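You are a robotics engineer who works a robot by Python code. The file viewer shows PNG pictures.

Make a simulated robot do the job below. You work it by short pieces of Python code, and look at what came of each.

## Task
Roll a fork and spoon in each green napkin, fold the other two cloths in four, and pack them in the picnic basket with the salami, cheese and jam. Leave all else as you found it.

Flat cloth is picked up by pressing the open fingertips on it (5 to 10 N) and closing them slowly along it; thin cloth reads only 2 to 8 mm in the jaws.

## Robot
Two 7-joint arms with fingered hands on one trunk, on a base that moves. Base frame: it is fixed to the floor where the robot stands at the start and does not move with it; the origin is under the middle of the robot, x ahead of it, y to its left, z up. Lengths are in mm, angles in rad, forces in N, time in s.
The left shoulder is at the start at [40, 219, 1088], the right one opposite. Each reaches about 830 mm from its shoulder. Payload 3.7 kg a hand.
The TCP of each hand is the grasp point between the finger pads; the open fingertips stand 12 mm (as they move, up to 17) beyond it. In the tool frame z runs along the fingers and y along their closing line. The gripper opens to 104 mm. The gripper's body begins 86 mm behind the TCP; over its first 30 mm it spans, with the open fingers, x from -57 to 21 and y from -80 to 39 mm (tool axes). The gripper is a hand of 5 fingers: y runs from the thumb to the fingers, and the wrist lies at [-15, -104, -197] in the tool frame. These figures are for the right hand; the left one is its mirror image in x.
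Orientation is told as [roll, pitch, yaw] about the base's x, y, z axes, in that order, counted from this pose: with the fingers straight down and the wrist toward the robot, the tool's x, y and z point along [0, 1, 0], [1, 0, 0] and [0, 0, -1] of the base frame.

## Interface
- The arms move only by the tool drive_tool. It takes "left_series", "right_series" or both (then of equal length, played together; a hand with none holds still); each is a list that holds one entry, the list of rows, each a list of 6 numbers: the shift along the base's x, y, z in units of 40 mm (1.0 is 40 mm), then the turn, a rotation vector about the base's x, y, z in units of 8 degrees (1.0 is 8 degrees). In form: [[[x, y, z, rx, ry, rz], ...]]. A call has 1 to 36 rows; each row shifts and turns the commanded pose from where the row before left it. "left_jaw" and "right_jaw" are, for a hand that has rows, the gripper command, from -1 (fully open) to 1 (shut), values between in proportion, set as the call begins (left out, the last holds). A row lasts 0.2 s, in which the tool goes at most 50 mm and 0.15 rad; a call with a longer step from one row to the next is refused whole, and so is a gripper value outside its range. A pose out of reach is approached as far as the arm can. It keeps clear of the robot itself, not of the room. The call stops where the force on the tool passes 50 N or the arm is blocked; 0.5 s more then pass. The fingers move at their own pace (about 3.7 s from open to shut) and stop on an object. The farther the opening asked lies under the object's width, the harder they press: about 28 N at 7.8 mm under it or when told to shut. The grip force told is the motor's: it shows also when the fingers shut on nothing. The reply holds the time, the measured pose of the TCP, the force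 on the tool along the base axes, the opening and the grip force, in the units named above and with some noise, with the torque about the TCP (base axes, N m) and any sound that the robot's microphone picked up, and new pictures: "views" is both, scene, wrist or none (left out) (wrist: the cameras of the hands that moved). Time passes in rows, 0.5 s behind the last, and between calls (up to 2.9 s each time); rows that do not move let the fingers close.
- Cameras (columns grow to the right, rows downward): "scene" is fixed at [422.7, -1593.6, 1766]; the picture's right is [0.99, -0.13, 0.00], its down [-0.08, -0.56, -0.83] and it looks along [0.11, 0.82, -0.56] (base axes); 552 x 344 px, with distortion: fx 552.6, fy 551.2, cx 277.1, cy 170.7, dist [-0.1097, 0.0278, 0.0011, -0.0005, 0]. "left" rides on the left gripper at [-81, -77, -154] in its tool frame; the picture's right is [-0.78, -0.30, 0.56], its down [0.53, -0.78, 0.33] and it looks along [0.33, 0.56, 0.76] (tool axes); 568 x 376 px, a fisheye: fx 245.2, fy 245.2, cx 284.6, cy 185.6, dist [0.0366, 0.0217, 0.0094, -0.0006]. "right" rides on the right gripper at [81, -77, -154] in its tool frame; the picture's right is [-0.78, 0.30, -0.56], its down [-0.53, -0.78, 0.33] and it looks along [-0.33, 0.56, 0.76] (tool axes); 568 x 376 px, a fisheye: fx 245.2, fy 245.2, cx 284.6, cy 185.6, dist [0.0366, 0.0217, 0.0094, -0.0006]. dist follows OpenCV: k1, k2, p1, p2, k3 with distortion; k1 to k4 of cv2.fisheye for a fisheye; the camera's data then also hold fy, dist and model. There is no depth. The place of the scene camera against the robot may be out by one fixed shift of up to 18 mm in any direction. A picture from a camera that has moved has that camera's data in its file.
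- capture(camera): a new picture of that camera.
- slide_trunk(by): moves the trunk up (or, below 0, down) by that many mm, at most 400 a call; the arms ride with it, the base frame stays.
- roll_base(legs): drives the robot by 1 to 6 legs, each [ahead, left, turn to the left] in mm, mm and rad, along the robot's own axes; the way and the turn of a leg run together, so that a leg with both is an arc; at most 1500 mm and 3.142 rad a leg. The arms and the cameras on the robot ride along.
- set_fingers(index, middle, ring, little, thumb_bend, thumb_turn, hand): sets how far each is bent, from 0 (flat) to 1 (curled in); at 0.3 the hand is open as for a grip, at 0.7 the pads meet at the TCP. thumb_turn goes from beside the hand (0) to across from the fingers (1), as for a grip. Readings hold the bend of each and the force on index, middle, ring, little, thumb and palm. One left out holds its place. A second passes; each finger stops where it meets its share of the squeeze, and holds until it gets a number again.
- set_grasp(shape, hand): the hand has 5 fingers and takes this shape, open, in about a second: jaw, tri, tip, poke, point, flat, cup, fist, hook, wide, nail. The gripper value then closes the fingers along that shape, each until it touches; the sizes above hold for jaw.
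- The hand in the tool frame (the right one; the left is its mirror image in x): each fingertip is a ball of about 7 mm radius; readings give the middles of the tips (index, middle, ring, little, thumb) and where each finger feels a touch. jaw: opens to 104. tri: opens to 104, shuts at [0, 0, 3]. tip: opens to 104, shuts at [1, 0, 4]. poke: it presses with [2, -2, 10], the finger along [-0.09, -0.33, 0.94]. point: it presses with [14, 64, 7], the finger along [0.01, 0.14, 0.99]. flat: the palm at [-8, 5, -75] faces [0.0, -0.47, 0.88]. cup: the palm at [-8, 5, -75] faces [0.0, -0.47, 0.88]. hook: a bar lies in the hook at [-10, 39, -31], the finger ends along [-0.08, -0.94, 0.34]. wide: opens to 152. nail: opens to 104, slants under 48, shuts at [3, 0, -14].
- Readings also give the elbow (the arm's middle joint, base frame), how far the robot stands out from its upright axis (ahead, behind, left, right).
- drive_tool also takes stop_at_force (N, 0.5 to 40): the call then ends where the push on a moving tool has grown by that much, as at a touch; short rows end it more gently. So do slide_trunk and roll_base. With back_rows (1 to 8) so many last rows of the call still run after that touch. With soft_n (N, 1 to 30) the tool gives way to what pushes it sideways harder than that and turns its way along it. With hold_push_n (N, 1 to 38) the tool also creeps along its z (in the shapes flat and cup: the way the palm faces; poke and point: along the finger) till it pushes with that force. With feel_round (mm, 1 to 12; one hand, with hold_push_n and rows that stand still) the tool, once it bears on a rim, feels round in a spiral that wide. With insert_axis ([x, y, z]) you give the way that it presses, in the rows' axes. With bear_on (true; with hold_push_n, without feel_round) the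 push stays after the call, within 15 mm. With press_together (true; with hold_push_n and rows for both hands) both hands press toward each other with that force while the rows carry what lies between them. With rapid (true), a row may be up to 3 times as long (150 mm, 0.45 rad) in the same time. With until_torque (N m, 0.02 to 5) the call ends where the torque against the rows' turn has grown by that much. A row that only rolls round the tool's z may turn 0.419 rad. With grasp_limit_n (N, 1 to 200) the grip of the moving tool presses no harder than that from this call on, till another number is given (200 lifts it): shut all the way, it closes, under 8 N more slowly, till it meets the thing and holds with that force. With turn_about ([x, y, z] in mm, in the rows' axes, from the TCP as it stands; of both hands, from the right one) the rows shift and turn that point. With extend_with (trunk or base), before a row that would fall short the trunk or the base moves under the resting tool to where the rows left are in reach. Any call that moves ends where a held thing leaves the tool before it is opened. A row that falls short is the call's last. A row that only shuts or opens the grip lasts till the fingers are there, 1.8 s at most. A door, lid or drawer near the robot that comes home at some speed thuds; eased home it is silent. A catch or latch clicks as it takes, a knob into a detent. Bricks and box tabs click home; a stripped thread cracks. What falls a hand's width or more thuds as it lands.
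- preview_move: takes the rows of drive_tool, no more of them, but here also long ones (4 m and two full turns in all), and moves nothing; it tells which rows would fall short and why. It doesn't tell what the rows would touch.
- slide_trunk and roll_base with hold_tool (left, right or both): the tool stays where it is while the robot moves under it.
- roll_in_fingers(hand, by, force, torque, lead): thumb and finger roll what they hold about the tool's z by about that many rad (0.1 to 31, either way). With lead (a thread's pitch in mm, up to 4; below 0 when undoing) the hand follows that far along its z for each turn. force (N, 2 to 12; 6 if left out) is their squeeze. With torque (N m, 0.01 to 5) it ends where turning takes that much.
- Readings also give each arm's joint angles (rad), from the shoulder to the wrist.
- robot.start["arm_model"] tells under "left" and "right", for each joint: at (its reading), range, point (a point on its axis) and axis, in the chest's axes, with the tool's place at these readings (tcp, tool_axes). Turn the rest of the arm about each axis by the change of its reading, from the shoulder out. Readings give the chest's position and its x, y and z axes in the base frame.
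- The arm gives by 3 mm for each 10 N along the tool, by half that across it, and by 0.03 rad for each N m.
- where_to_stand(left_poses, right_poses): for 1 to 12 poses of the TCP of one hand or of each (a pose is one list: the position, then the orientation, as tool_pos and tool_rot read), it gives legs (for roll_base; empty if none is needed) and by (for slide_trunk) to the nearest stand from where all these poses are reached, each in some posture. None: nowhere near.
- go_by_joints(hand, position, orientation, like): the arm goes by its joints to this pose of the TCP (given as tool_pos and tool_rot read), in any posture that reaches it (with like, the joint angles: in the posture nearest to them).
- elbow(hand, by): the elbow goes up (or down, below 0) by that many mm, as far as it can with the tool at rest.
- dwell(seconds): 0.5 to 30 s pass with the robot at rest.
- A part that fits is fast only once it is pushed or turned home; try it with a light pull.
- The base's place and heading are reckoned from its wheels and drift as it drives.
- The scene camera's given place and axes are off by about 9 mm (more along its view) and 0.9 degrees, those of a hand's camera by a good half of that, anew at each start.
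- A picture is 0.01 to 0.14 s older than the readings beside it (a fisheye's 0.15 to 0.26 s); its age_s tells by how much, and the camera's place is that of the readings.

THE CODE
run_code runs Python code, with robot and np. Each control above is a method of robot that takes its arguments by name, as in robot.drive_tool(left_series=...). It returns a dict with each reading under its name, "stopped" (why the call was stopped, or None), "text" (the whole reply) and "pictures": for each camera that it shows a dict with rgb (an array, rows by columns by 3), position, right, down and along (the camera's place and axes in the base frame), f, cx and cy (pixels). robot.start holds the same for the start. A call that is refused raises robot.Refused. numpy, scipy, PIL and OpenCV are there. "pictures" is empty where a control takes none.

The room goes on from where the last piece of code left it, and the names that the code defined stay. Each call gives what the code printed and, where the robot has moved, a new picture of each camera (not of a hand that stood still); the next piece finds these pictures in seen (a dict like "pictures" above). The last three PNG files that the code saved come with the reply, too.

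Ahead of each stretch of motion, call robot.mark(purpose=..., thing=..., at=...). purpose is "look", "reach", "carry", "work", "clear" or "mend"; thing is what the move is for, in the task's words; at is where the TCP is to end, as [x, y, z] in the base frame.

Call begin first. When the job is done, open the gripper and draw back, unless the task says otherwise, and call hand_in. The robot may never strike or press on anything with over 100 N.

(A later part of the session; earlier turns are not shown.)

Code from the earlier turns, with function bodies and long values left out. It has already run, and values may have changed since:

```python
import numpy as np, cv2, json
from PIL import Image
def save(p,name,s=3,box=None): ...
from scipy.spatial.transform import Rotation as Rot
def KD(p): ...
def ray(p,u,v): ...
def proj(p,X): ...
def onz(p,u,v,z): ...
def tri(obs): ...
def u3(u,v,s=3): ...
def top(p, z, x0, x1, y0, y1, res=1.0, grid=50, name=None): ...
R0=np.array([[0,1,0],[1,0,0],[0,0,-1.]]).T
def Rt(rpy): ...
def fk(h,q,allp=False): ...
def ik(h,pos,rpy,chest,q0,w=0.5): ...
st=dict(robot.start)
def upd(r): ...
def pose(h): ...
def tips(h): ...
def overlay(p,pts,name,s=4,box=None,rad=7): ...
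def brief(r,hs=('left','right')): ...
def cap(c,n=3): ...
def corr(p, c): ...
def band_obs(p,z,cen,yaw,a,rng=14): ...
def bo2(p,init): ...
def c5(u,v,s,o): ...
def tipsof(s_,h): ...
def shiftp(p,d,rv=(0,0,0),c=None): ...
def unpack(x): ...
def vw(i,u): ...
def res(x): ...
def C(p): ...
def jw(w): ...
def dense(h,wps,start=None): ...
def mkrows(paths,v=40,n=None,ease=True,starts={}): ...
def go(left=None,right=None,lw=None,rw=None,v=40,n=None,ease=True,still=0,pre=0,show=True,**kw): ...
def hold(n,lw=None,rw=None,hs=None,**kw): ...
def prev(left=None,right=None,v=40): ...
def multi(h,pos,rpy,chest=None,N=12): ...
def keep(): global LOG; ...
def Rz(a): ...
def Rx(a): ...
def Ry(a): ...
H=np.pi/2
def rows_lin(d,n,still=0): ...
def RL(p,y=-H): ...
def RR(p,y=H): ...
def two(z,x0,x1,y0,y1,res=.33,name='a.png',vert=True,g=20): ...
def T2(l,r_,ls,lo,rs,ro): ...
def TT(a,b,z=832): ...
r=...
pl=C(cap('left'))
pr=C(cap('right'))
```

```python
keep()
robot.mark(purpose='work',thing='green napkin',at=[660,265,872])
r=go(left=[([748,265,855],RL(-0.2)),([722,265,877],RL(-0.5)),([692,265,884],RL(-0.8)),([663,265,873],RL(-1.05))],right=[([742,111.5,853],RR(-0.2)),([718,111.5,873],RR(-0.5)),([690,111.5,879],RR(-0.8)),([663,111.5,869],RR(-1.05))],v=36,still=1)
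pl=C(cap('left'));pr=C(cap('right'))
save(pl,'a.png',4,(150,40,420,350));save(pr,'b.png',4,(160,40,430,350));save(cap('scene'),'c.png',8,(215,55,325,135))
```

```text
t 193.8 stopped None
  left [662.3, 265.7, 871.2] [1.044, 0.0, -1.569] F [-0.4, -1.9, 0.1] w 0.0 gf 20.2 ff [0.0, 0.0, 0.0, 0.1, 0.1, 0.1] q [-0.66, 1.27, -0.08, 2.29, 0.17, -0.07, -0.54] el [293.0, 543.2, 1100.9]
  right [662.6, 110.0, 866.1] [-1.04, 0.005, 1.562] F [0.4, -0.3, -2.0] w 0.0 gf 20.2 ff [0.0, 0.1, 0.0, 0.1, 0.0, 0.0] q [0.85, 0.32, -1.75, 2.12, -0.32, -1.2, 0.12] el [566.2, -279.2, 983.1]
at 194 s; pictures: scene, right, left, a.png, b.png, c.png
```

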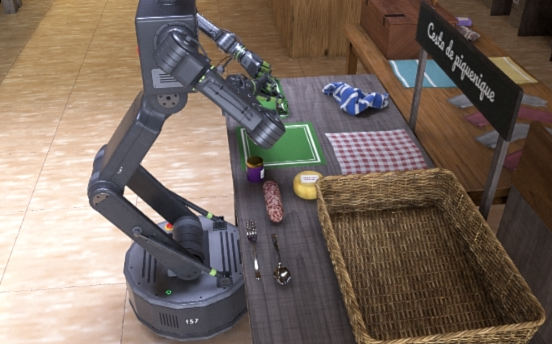

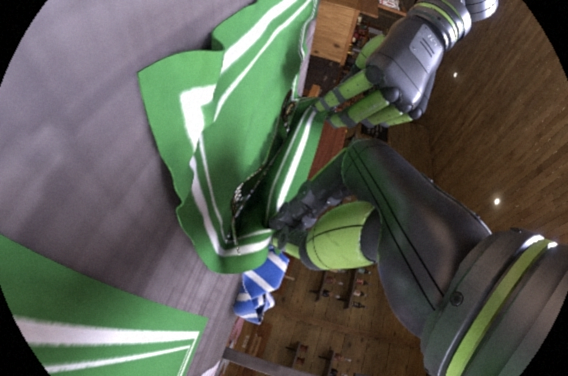

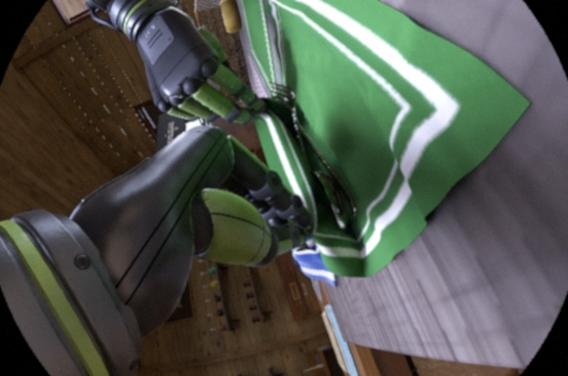

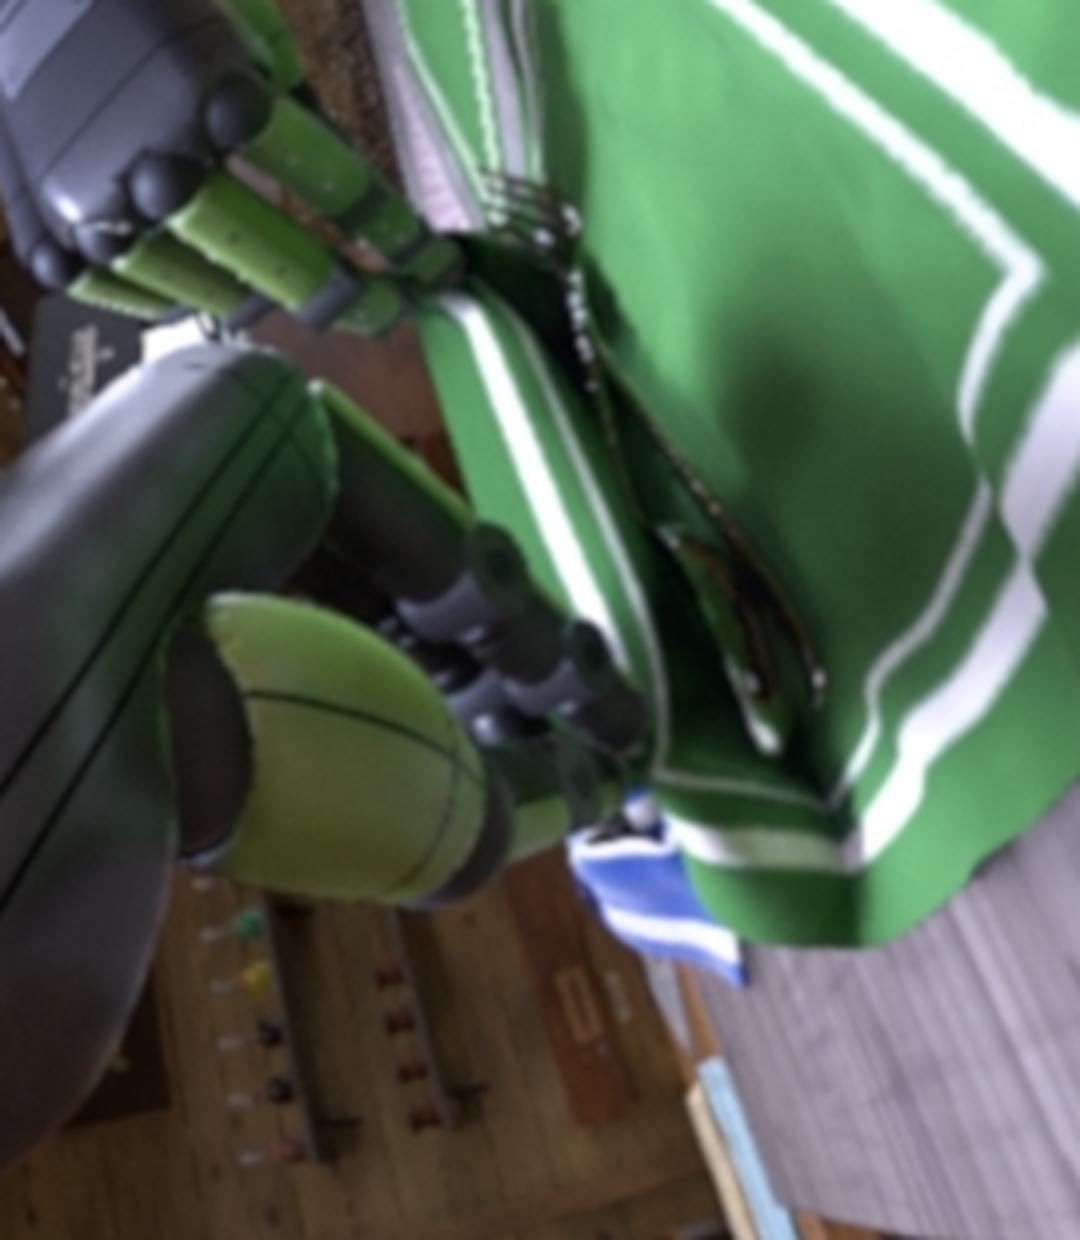

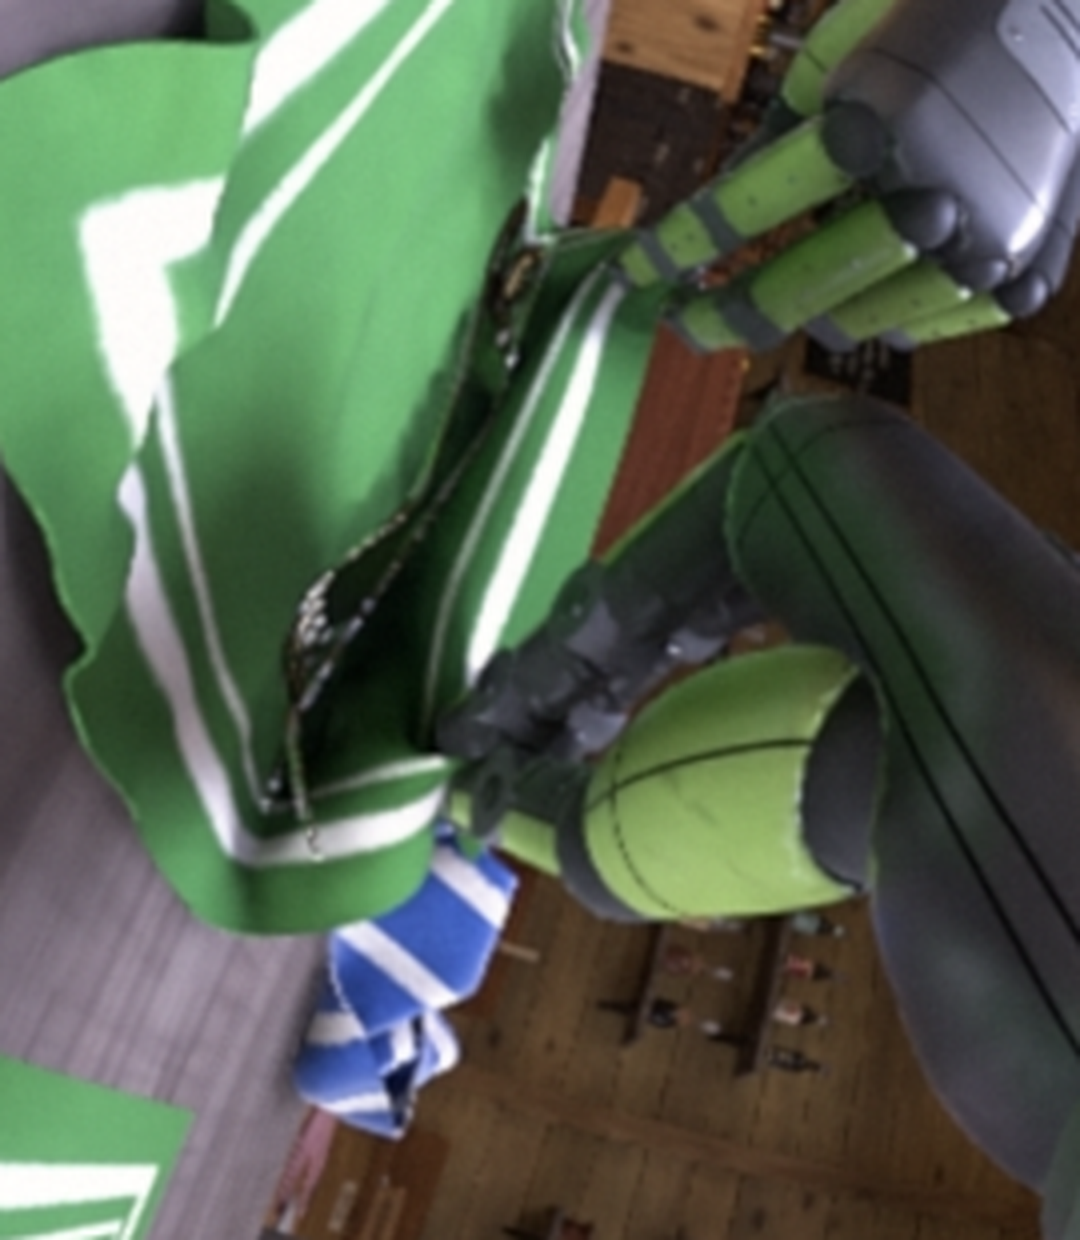

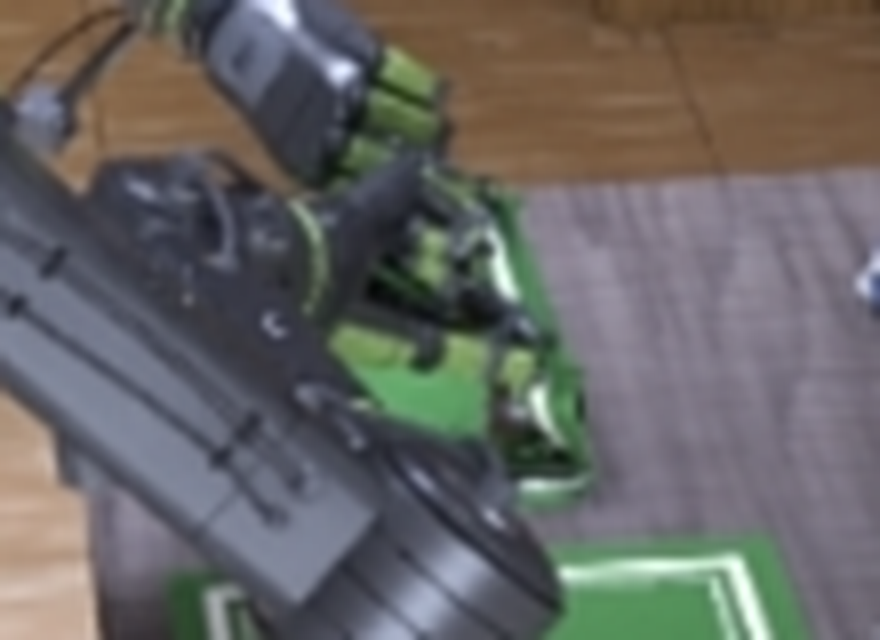

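```python
keep()
r=go(left=[([657,270,869],None)],right=[([657,106,866],None)],lw=26,rw=26,n=4,ease=False)
robot.mark(purpose='clear',thing='green napkin',at=[620,280,900])
r=go(left=[([632,275,880],RL(-0.95)),([640,282,910],RL(-0.3))],right=[([632,102,878],RR(-0.95)),([640,98,910],RR(-0.3))],v=44,still=1)
pl=C(cap('left'));pr=C(cap('right'))
two(835,480,780,40,350,.34,vert=False);save(cap('scene'),'c.png',8,(215,55,325,135))
```

```text
t 195.1 stopped None
  left [656.9, 270.6, 868.1] [1.042, 0.0, -1.569] F [-0.4, -1.7, 0.1] w 27.6 gf 0.2 ff [0.0, 0.0, 0.0, 0.0, 0.0, 0.1] q [-0.73, 1.27, -0.03, 2.28, 0.16, -0.04, -0.54] el [287.0, 543.0, 1103.9]
  right [657.3, 106.4, 866.2] [-1.04, 0.005, 1.562] F [0.1, -0.3, -2.4] w 27.6 gf 0.1 ff [0.0, 0.0, 0.0, 0.0, 0.1, 0.0] q [0.84, 0.33, -1.76, 2.14, -0.34, -1.21, 0.11] el [564.0, -282.1, 981.1]
t 197.8 stopped None
  left [640.0, 282.1, 910.5] [0.306, 0.004, -1.571] F [-0.4, -0.5, 0.2] w 27.2 gf 0.1 ff [0.1, 0.0, 0.1, 0.0, 0.1, 0.0] q [-0.82, 1.66, 0.47, 2.23, 1.88, -0.66, -1.23] el [375.9, 554.8, 1200.9]
  right [640.3, 97.5, 909.9] [-0.306, -0.007, 1.573] F [0.2, -0.2, -0.3] w 27.4 gf 0.0 ff [0.0, 0.0, 0.0, 0.0, 0.0, 0.1] q [1.06, 0.38, -1.39, 2.14, 0.83, -1.16, 0.02] el [604.2, -298.0, 1045.1]
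at 198 s; pictures: scene, right, left, a.png, c.png
```

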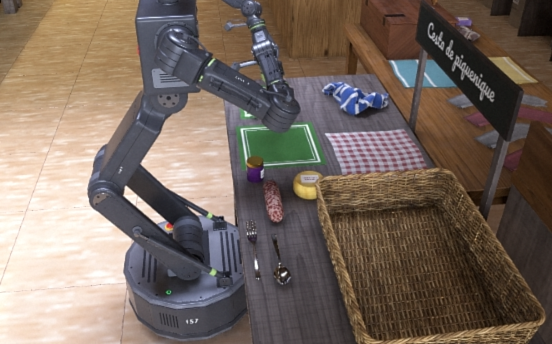

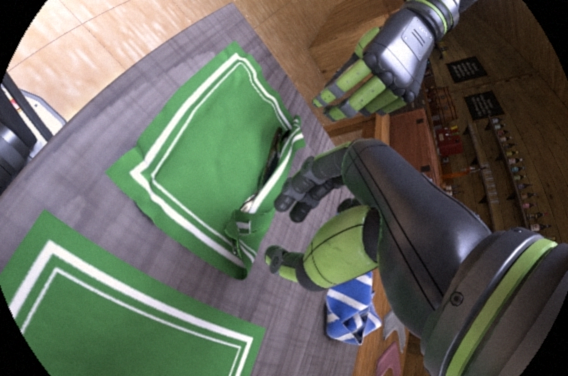

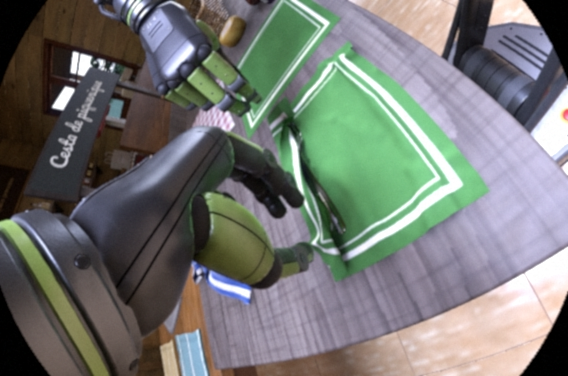

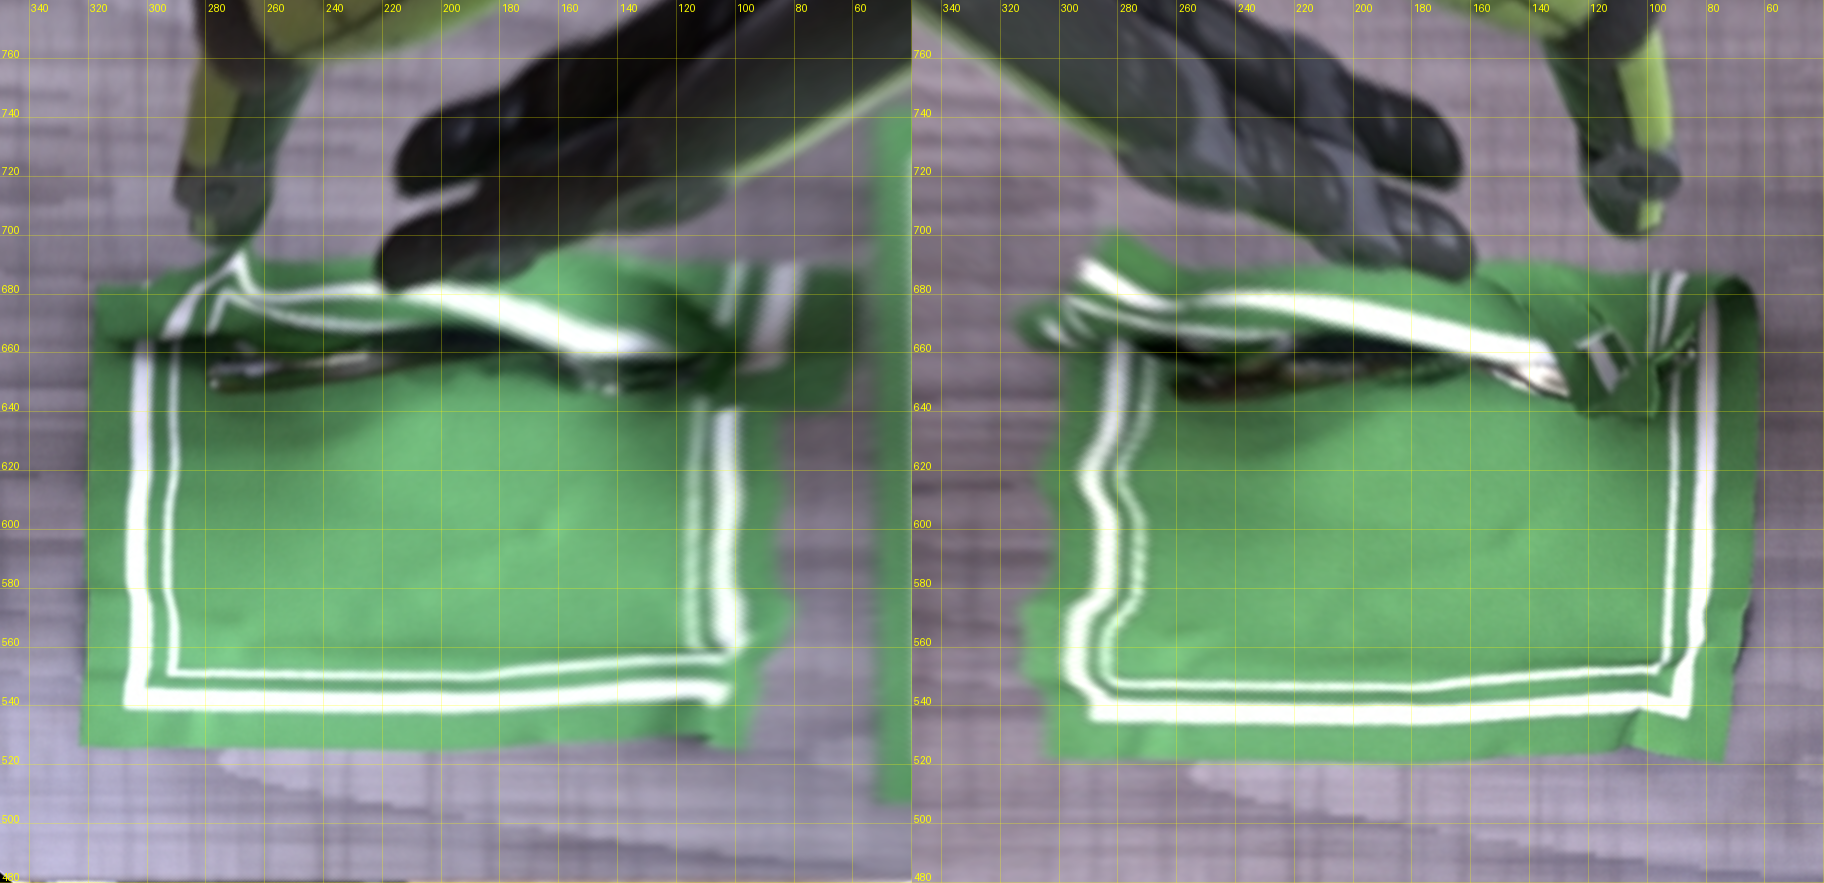

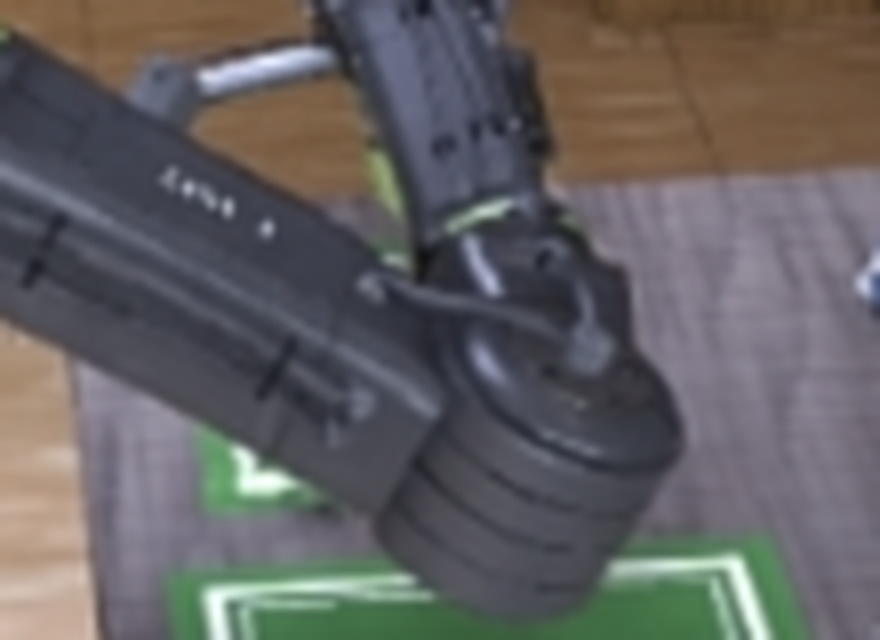

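```python
import inspect
pl=C(cap('left')); pr=C(cap('right')); ps=C(cap('scene'))
save(pl,'l.png',2); save(pr,'r.png',2); save(ps,'s.png',2)
brief(st) if False else None
print({k:(v if not isinstance(v,(dict,str)) else '...') for k,v in st.items()})
```

```text
{'stopped': None, 'text': '...', 'time_s': 197.8, 'left_tool_pos': [640.0, 282.1, 910.5], 'left_tool_rot': [0.306, 0.004, -1.571], 'left_wrist_force': [-0.4, -0.5, 0.2], 'left_moment': [0.06, -0.05, 0.04], 'left_width': 27.2, 'left_finger_force': 0.1, 'left_shape': '...', 'left_bend': [0.6, 0.6, 0.95, 0.96, 0.59, 1.0], 'left_finger forces': [0.1, 0.0, 0.1, 0.0, 0.1, 0.0], 'left_fingertips': [[-9.4, 19.7, 3.8], [9.3, 19.8, 3.9], [26.0, -6.9, -54.8], [35.5, -8.8, -61.8], [0.2, -20.9, 2.2]], 'left_joint angles': [-0.822, 1.663, 0.466, 2.227, 1.876, -0.656, -1.23], 'left_elbow': [375.9, 554.8, 1200.9], 'right_tool_pos': [640.3, 97.5, 909.9], 'right_tool_rot': [-0.306, -0.007, 1.573], 'right_wrist_force': [0.2, -0.2, -0.3], 'right_moment': [0.08, 0.02, 0.03], 'right_width': 27.4, 'right_finger_force': 0.0, 'right_shape': '...', 'right_bend': [0.6, 0.6, 0.95, 0.96, 0.59, 1.0], 'right_finger forces': [0.0, 0.0, 0.0, 0.0, 0.0, 0.1], 'right_fingertips': [[10.1, 19.7, 3.7], [-8.9, 19.3, 4.0], [-25.1, -6.4, -56.0], [-35.5, -8.0, -61.8], [0.3, -20.6, 2.5]], 'right_joint angles': [1.065, 0.382, -1.388, 2.136, 0.831, -1.161, 0.023], 'right_elbow': [604.2, -298.0, 1045.1], 'trunk travel left (down, up)': [-425.0, 47.0], 'robot x, y, heading': [296.4, 19.9, 0.005], 'stands out': [390.0, 330.0, 610.0, 380.0], 'chest position': [298.4, 23.0, 1187.5], 'chest axes': [[1.0, 0.0029, -0.0012], [-0.0029, 1.0, -0.0016], [0.0012, 0.0016, 1.0]], 'pictures': '...', 'arm_model': '...', 'left_mean force': [0.12, -1.68, 5.92], 'right_mean force':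 [0.01, 1.81, 6.32], "left joints allow a turn about the tool's z of": [2.967, -0.873], 'left_touch': [None, None, None, None, [-2.4, -10.1, 13.2]], 'stopped in row 8 (left hand)': '...', 'stopped in row 3 (left hand)': '...', "right joints allow a turn about the tool's z of": [1.745, -3.491], 'right_touch': [[-4.4, 19.9, 10.9], None, None, None, [-6.0, -22.1, 10.8]], 'stopped in row 8 (right hand)': '...'}
at 198 s; pictures: l.png, r.png, s.png
```

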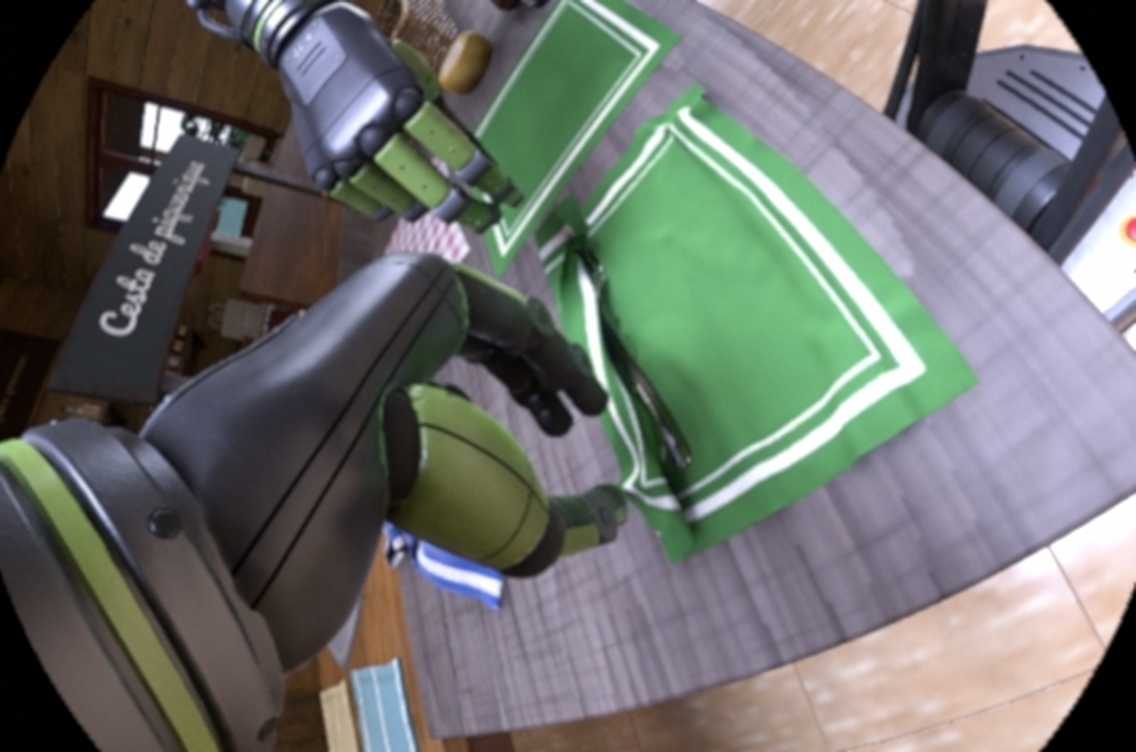

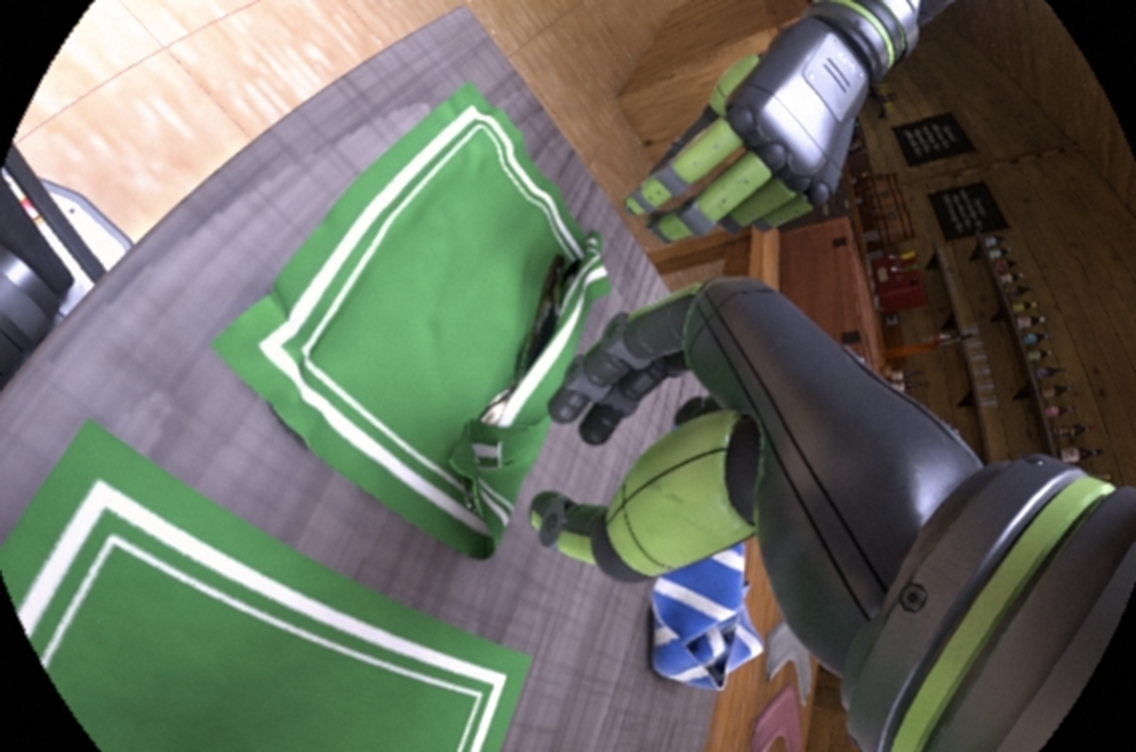

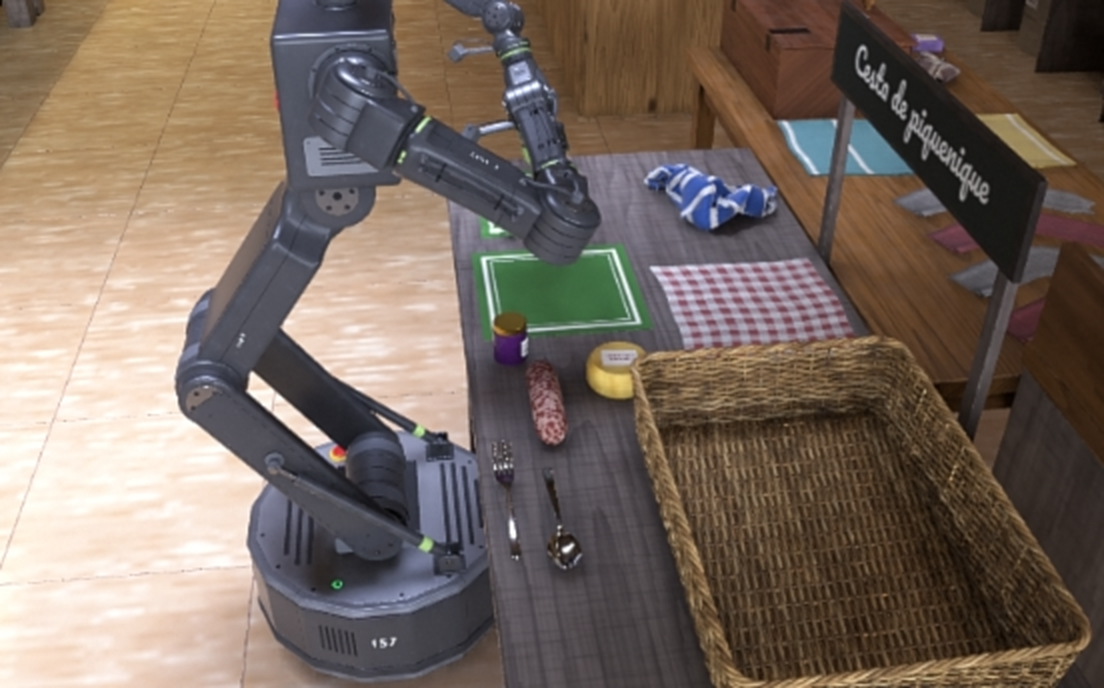

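```python
two(828,500,730,40,340,0.33,name='a.png',vert=True)
save(pl,'l.png',5,(240,80,380,300)); save(pr,'r.png',5,(200,90,340,300))
```

```text
at 198 s; pictures: a.png, l.png, r.png
```

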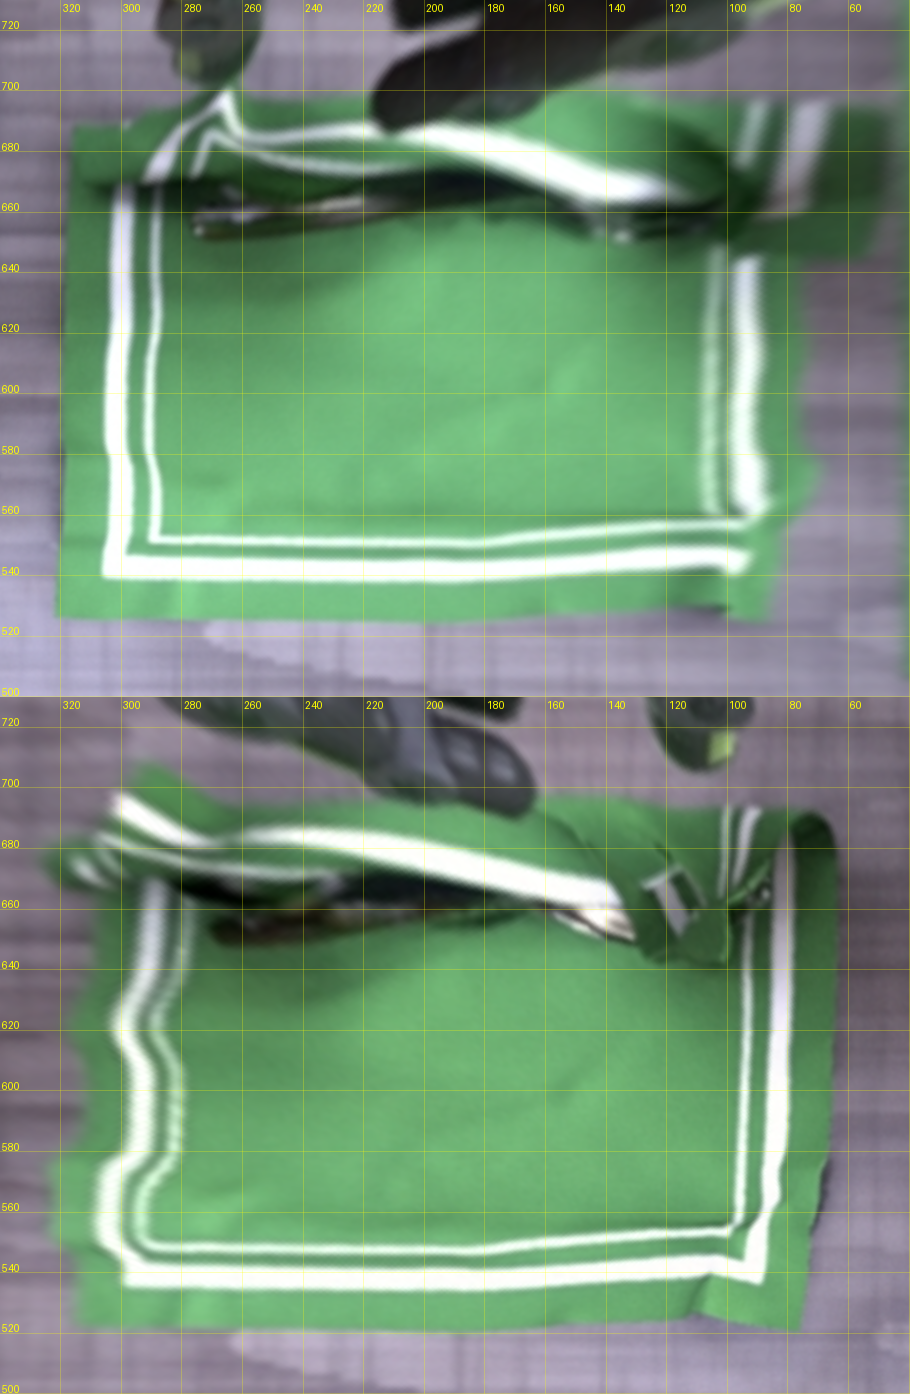

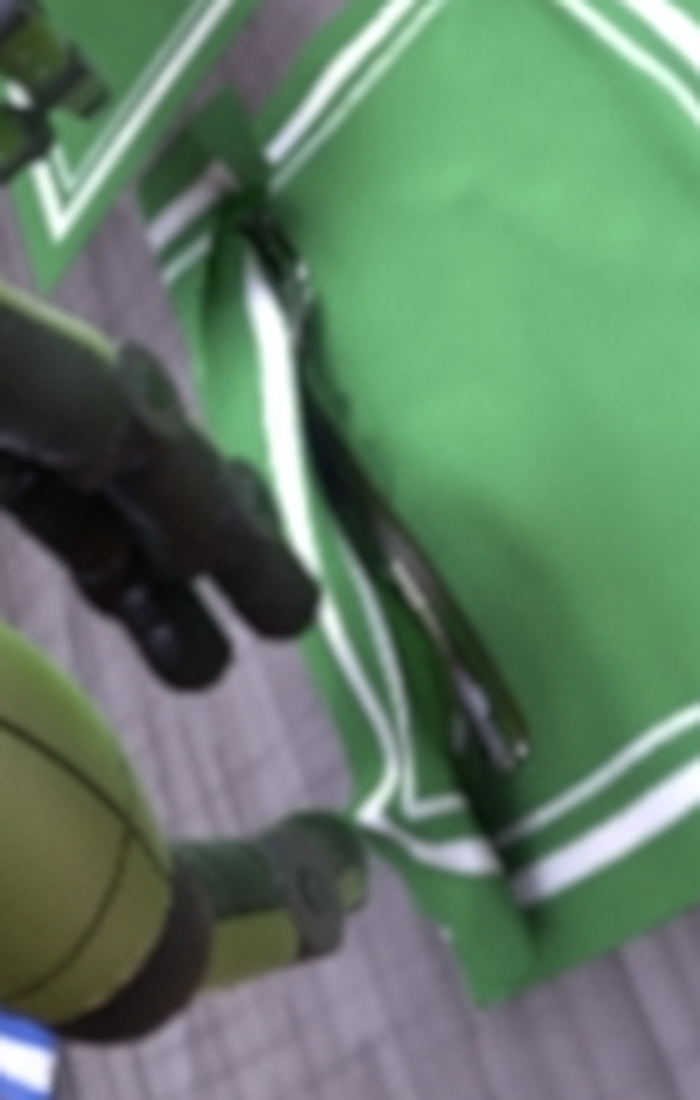

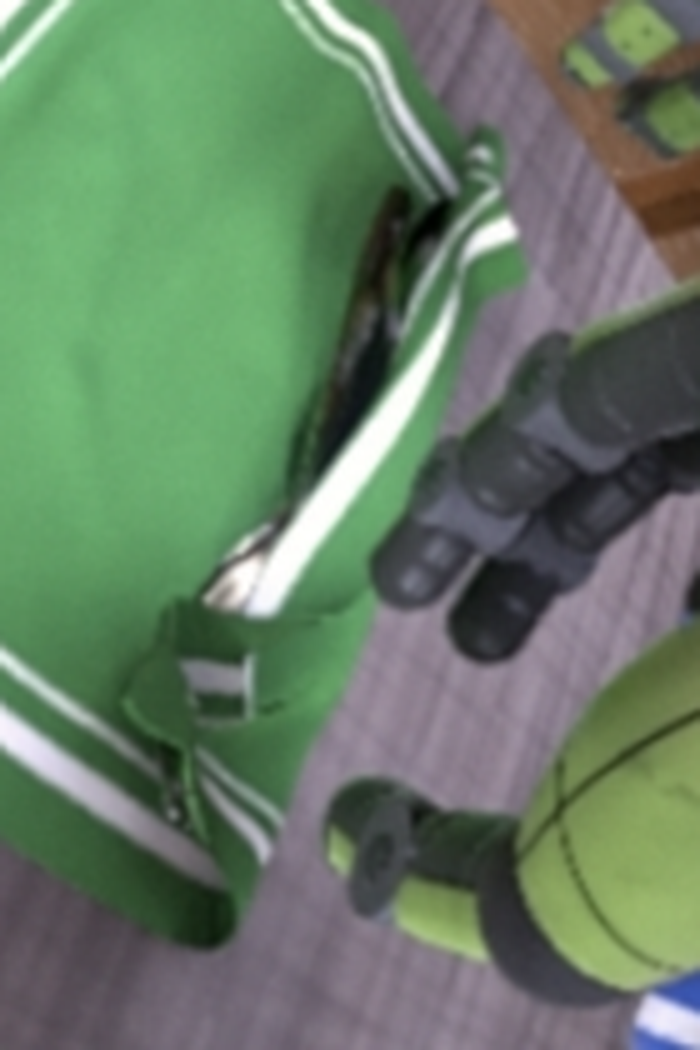

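```python
def Lp(x,y): return (pl,x/5+240,y/5+80)
def Rp(x,y): return (pr,x/5+200,y/5+90)
print('stripe corner',tri([Lp(362,818),Rp(515,230)]))
print('thin corner',tri([Lp(408,812),Rp(495,190)]))
print('fork end',tri([Lp(520,760),Rp(398,192)]))
ims=[]
for z in (835,845,855,865):
    a=[top(q,z,630,720,50,330,0.4,20) for q in (pl,pr)]
    ims.append(a)
w,h=ims[0][0].size
W=Image.new('RGB',(2*w,4*h))
for i,a in enumerate(ims):
    for j,m in enumerate(a): W.paste(m,(j*w,i*h))
W.save('a.png')
print(tips('left').round(),tips('right').round())
```

```text
stripe corner (array([681.7, 275.2, 847.1]), [0.7, 0.7])
thin corner (array([670.1, 279.9, 846.8]), [1.1, 1.1])
fork end (array([657. , 275. , 822.6]), [1.3, 1.3])
[[632. 262. 904.]
 [650. 262. 910.]
 [648. 289. 971.]
 [655. 291. 980.]
 [641. 303. 909.]] [[632. 117. 903.]
 [650. 117. 909.]
 [647.  91. 971.]
 [656.  89. 979.]
 [641.  77. 907.]]
at 198 s; pictures: a.png
```

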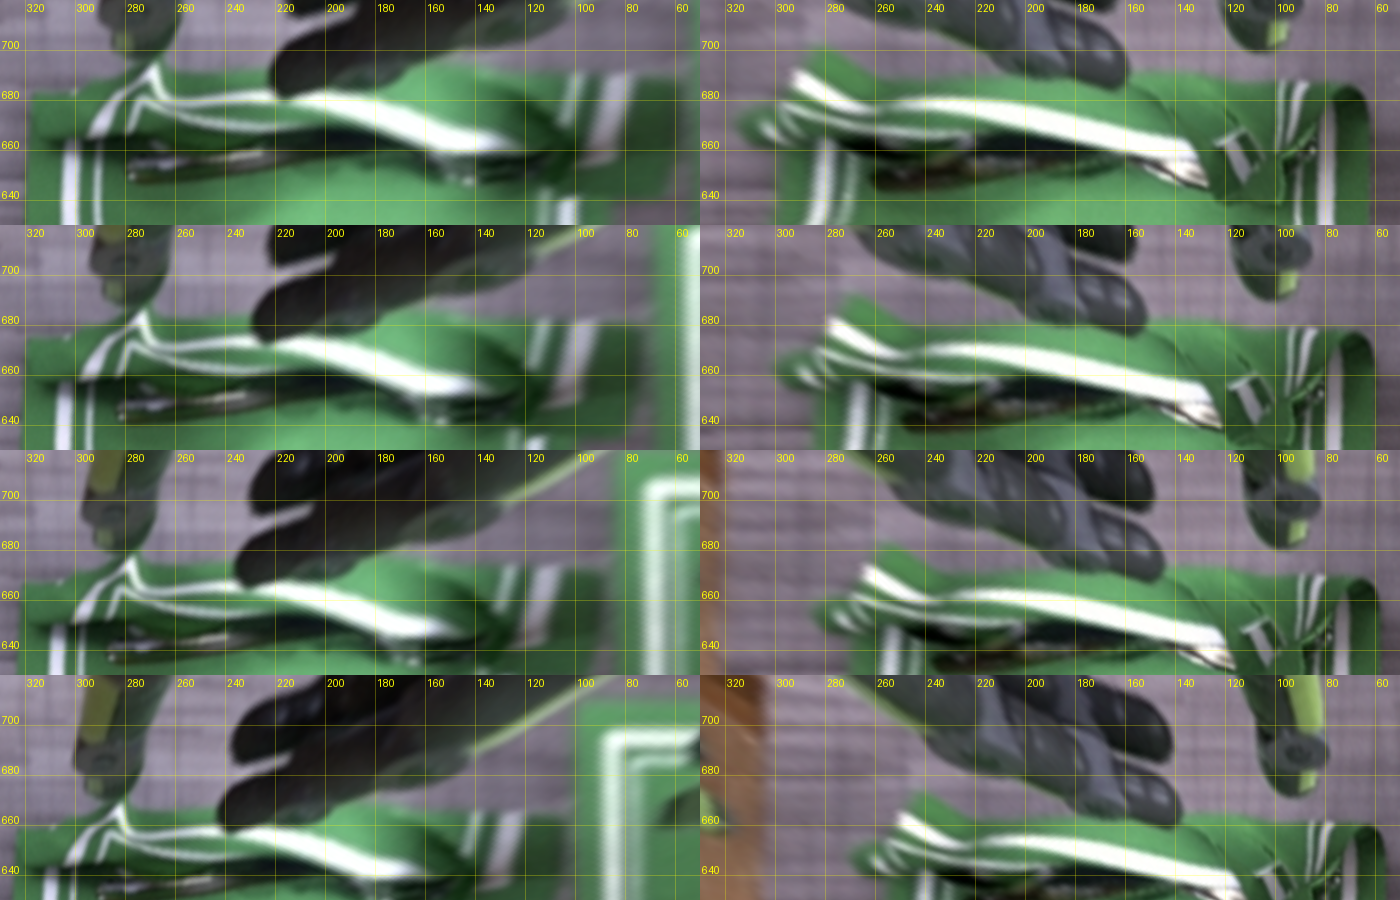

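```python
yl=-H+0.15
prev(left=[((690,250,890),RL(0.2,yl)),((711,240,860),RL(0.35,yl)),((711,240,840),RL(0.35,yl))],right=[((590,85,900),RR(0))],v=25)
print(robot.start['arm_model']['left'] if False else '')
```

```text
left hand would fall short: row 10, 11, 12 (row 10: joint 1, 5 at its end (1 is at the shoulder); short by 15.0 mm and 0.052 rad; another posture of the arm reaches the last pose; with extend_with the robot looks for a place from which the rows are in reach)
left fingertips at the last pose, as now bent (base frame): [[704.0, 218.0, 838.0], [721.0, 221.0, 832.0], [752.0, 250.0, 883.0], [765.0, 253.0, 886.0], [707.0, 260.0, 838.0]]
right fingertips at the last pose, as now bent (base frame): [[581.0, 105.0, 895.0], [599.0, 105.0, 895.0], [615.0, 78.0, 955.0], [626.0, 77.0, 961.0], [590.0, 64.0, 896.0]]
at 198 s; pictures: scene
```

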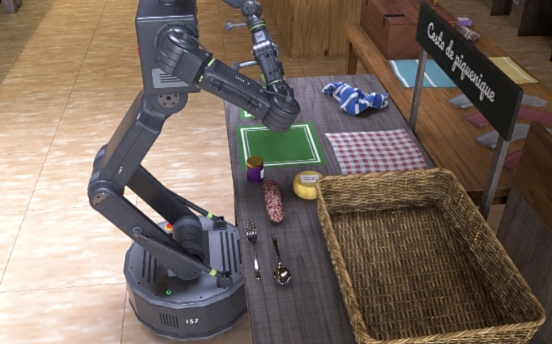

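```python
def rpy_of(M): return Rot.from_matrix(M@R0.T).as_euler('xyz')
print(rpy_of(pose('left')[1]),st['left_tool_rot'])
ch=st['chest position'];q0=np.array(st['left_joint angles'])
for pos,M in [((640,282,910),RL(-0.3)),((705,243,890),RL(0.35,yl)),((711,240,840),RL(0.35,yl)),((711,240,840),RL(0.15,yl)),((535,300,836),RL(0))]:
    print(pos)
    for q,el in sorted(multi('left',pos,rpy_of(M),N=14),key=lambda a:a[0][0]): print('  ',q,el)
```

```text
[ 0.306  0.004 -1.571] [0.306, 0.004, -1.571]
(640, 282, 910)
   [-0.59  2.27 -0.14  2.22 -2.81 -0.28 -2.63] [ 465.  487. 1345.]
   [ 0.12  1.45 -0.37  2.22  1.74 -0.86 -1.16] [ 360.  557. 1143.]
   [ 0.26  1.48 -0.53  2.22 -1.38  0.82  1.97] [ 363.  558. 1154.]
   [ 0.38  1.49 -0.66  2.22 -1.36  0.8   1.96] [ 365.  558. 1159.]
   [ 0.63  1.51 -0.93  2.22 -1.35  0.77  1.96] [ 367.  559. 1166.]
   [ 1.41  1.52 -1.73  2.22 -1.32  0.73  1.94] [ 371.  559. 1179.]
   [ 1.89 -0.35  2.23  2.22 -1.39 -1.66  2.79] [ 628.  149. 1272.]
   [ 1.89 -0.35  2.23  2.22 -1.39 -1.66  2.79] [ 628.  149. 1272.]
(705, 243, 890)
   [ 0.59  0.58 -0.31  1.56  1.43 -1.9  -0.76] [503. 411. 976.]
   [ 1.51  0.96 -1.85  1.56 -0.88  1.13  2.17] [ 534.  492. 1171.]
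   [ 1.79 -0.35  2.28  1.56  1.44  1.62  0.75] [ 635.  148. 1241.]
   [ 1.79 -0.35  2.28  1.56 -1.7  -1.62 -2.4 ] [ 635.  148. 1241.]
   [ 1.79 -0.35  2.28  1.56  1.44  1.62  0.75] [ 635.  148. 1241.]
(711, 240, 840)
   [ 0.55  0.56 -0.36  1.46  1.37 -1.81 -0.88] [497. 404. 966.]
   [ 1.42  0.89 -1.88  1.46 -0.87  1.06  2.08] [ 547.  478. 1149.]
   [ 1.63 -0.35  2.23  1.46  1.56  1.61  0.75] [ 640.  149. 1194.]
   [ 1.63 -0.35  2.23  1.46 -1.58 -1.61 -2.39] [ 640.  149. 1194.]
   [ 1.63 -0.35  2.23  1.46  1.56  1.61  0.75] [ 640.  149. 1194.]
(711, 240, 840)
   [ 0.47  0.67 -0.38  1.65  1.39 -1.61 -0.91] [467. 434. 970.]
   [ 0.54  0.78 -0.56  1.65  1.5  -1.48 -0.89] [471. 459. 998.]
   [ 1.45  1.   -1.9   1.65 -1.    0.86  2.08] [ 522.  499. 1158.]
   [ 1.74 -0.35  2.34  1.65  1.63  1.47  0.5 ] [ 637.  147. 1226.]
   [ 1.74 -0.35  2.34  1.65 -1.51 -1.47 -2.64] [ 637.  147. 1226.]
   [ 1.74 -0.35  2.34  1.65  1.63  1.47  0.5 ] [ 637.  147. 1226.]
   [ 1.84 -0.24  2.52  1.65 -1.64 -1.31 -2.64] [ 640.  178. 1255.]
(535, 300, 836)
   [-0.82  2.26 -0.24  2.22 -2.81 -0.32 -2.68] [ 495.  491. 1308.]
   [ 0.11  1.59 -0.75  2.21  1.9  -0.73 -1.31] [ 352.  560. 1183.]
   [ 0.29  1.59 -0.92  2.21 -1.25  0.74  1.84] [ 351.  560. 1182.]
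   [ 1.24  1.59 -1.87  2.21 -1.26  0.75  1.85] [ 348.  561. 1178.]
   [ 1.48 -0.35  2.1   2.21 -1.38 -1.79  2.76] [ 638.  150. 1151.]
   [ 1.48 -0.35  2.1   2.21 -1.38 -1.79  2.76] [ 638.  150. 1150.]
   [ 1.48 -0.35  2.1   2.21  1.76  1.79 -0.38] [ 638.  150. 1150.]
   [ 1.9   0.04  2.52  2.21  1.5   1.18 -0.41] [ 641.  266. 1276.]
at 198 s; pictures: none, as the robot has not moved
```

```python
M=RL(0.3,yl);tgt=(708,241,885)
for like in ([0.7,0.75,-0.7,1.55,1.55,-1.6,-0.8],[0.3,0.75,-0.3,1.55,1.55,-1.6,-0.8]):
    q1,e,el=ik('left',tgt,rpy_of(M),ch,like)
    print(q1.round(2),e,el.round())
    for s in np.linspace(0,1,9):
        p,Rr=fk('left',q0+(q1-q0)*s);print('  ',(p+ch).round(),rpy_of(Rr).round(2))
```

```text
[ 0.71  0.79 -0.64  1.59  1.64 -1.61 -0.78] 0.00016175164023877274 [ 500.  459. 1022.]
   [640. 282. 913.] [ 0.31  0.   -1.57]
   [647. 323. 907.] [ 0.26  0.02 -1.44]
   [650. 348. 898.] [ 0.19  0.01 -1.33]
   [652. 356. 885.] [ 0.1  -0.02 -1.25]
   [657. 349. 873.] [ 0.   -0.04 -1.22]
   [666. 329. 864.] [-0.09 -0.05 -1.22]
   [679. 301. 863.] [-0.18 -0.05 -1.26]
   [693. 270. 869.] [-0.25 -0.02 -1.33]
   [708. 241. 885.] [-0.3   0.04 -1.43]
[ 0.61  0.66 -0.42  1.59  1.49 -1.77 -0.78] 0.0006592286550800515 [498. 431. 989.]
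   [640. 282. 913.] [ 0.31  0.   -1.57]
   [648. 326. 908.] [ 0.27  0.02 -1.44]
   [651. 355. 899.] [ 0.2   0.02 -1.33]
   [653. 367. 886.] [ 0.12  0.01 -1.25]
   [657. 361. 872.] [ 0.03 -0.01 -1.21]
   [666. 342. 862.] [-0.07 -0.03 -1.21]
   [678. 312. 860.] [-0.16 -0.03 -1.25]
   [693. 277. 867.] [-0.24 -0.01 -1.33]
   [708. 241. 885.] [-0.3   0.04 -1.43]
at 198 s; pictures: none, as the robot has not moved
```

```python
robot.mark(purpose='reach',thing='green napkin',at=[711,240,840])
M=RL(0.3,yl);tgt=(708,241,905)
q1,e,el=ik('left',tgt,rpy_of(M),ch,[0.8,0.8,-0.8,1.55,1.65,-1.55,-0.8]);print(q1.round(2),el)
print([ (fk('left',q0+(q1-q0)*s)[0]+ch).round().tolist() for s in np.linspace(0,1,7)])
r=upd(robot.go_by_joints(hand='left',position=list(tgt),orientation=rpy_of(M).tolist(),like=q1.tolist()));brief(r)
prev(left=[((712,240,865),RL(0.3,yl)),((712,240,839),RL(0.3,yl))],v=25)
```

```text
[ 0.8   0.85 -0.75  1.61  1.73 -1.57 -0.75] [ 504.668  472.541 1046.4  ]
[[640.0, 282.0, 913.0], [648.0, 329.0, 906.0], [651.0, 348.0, 894.0], [658.0, 340.0, 881.0], [672.0, 311.0, 876.0], [689.0, 275.0, 884.0], [708.0, 241.0, 905.0]]
t 201.6 stopped None
  left [708.2, 241.8, 904.9] [-0.297, 0.044, -1.428] F [0.4, 0.1, 0.2] w 27.2 gf 0.1 ff [0.0, 0.1, 0.0, 0.1, 0.0, 0.0] q [0.79, 0.85, -0.72, 1.62, 1.72, -1.58, -0.74] el [503.0, 470.0, 1044.1]
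  right [640.1, 97.7, 910.0] [-0.306, -0.007, 1.573] F [0.2, -0.3, -0.5] w 27.4 gf 0.1 ff [0.0, 0.0, 0.0, 0.0, 0.0, 0.0] q [1.06, 0.38, -1.39, 2.14, 0.83, -1.17, 0.02] el [603.9, -297.2, 1044.1]
every row is in reach
left fingertips at the last pose, as now bent (base frame): [[705.0, 218.0, 837.0], [722.0, 221.0, 832.0], [751.0, 250.0, 885.0], [763.0, 253.0, 888.0], [708.0, 260.0, 837.0]]
at 202 s; pictures: scene, left
```

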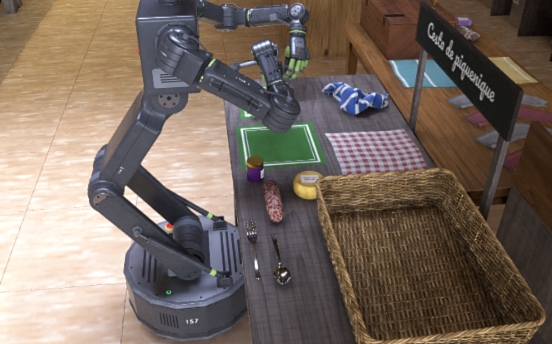

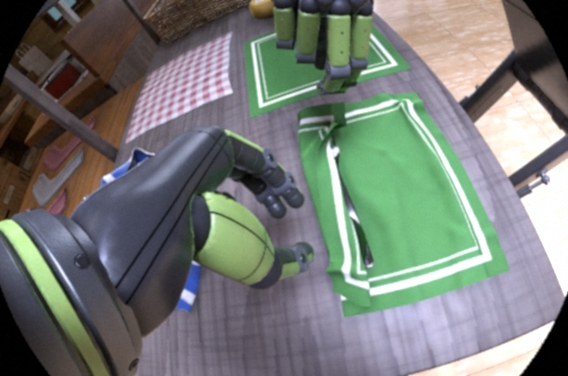

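```python
pl0=pl
pl=C(cap('left'));pr=C(cap('right'))
ims=[top(pl,z,610,730,50,330,0.25,20) for z in (830,846)]
w,h=ims[0].size;W=Image.new('RGB',(w,2*h));W.paste(ims[0],(0,0));W.paste(ims[1],(0,h));W.save('a.png')
```

```text
at 202 s; pictures: a.png
```

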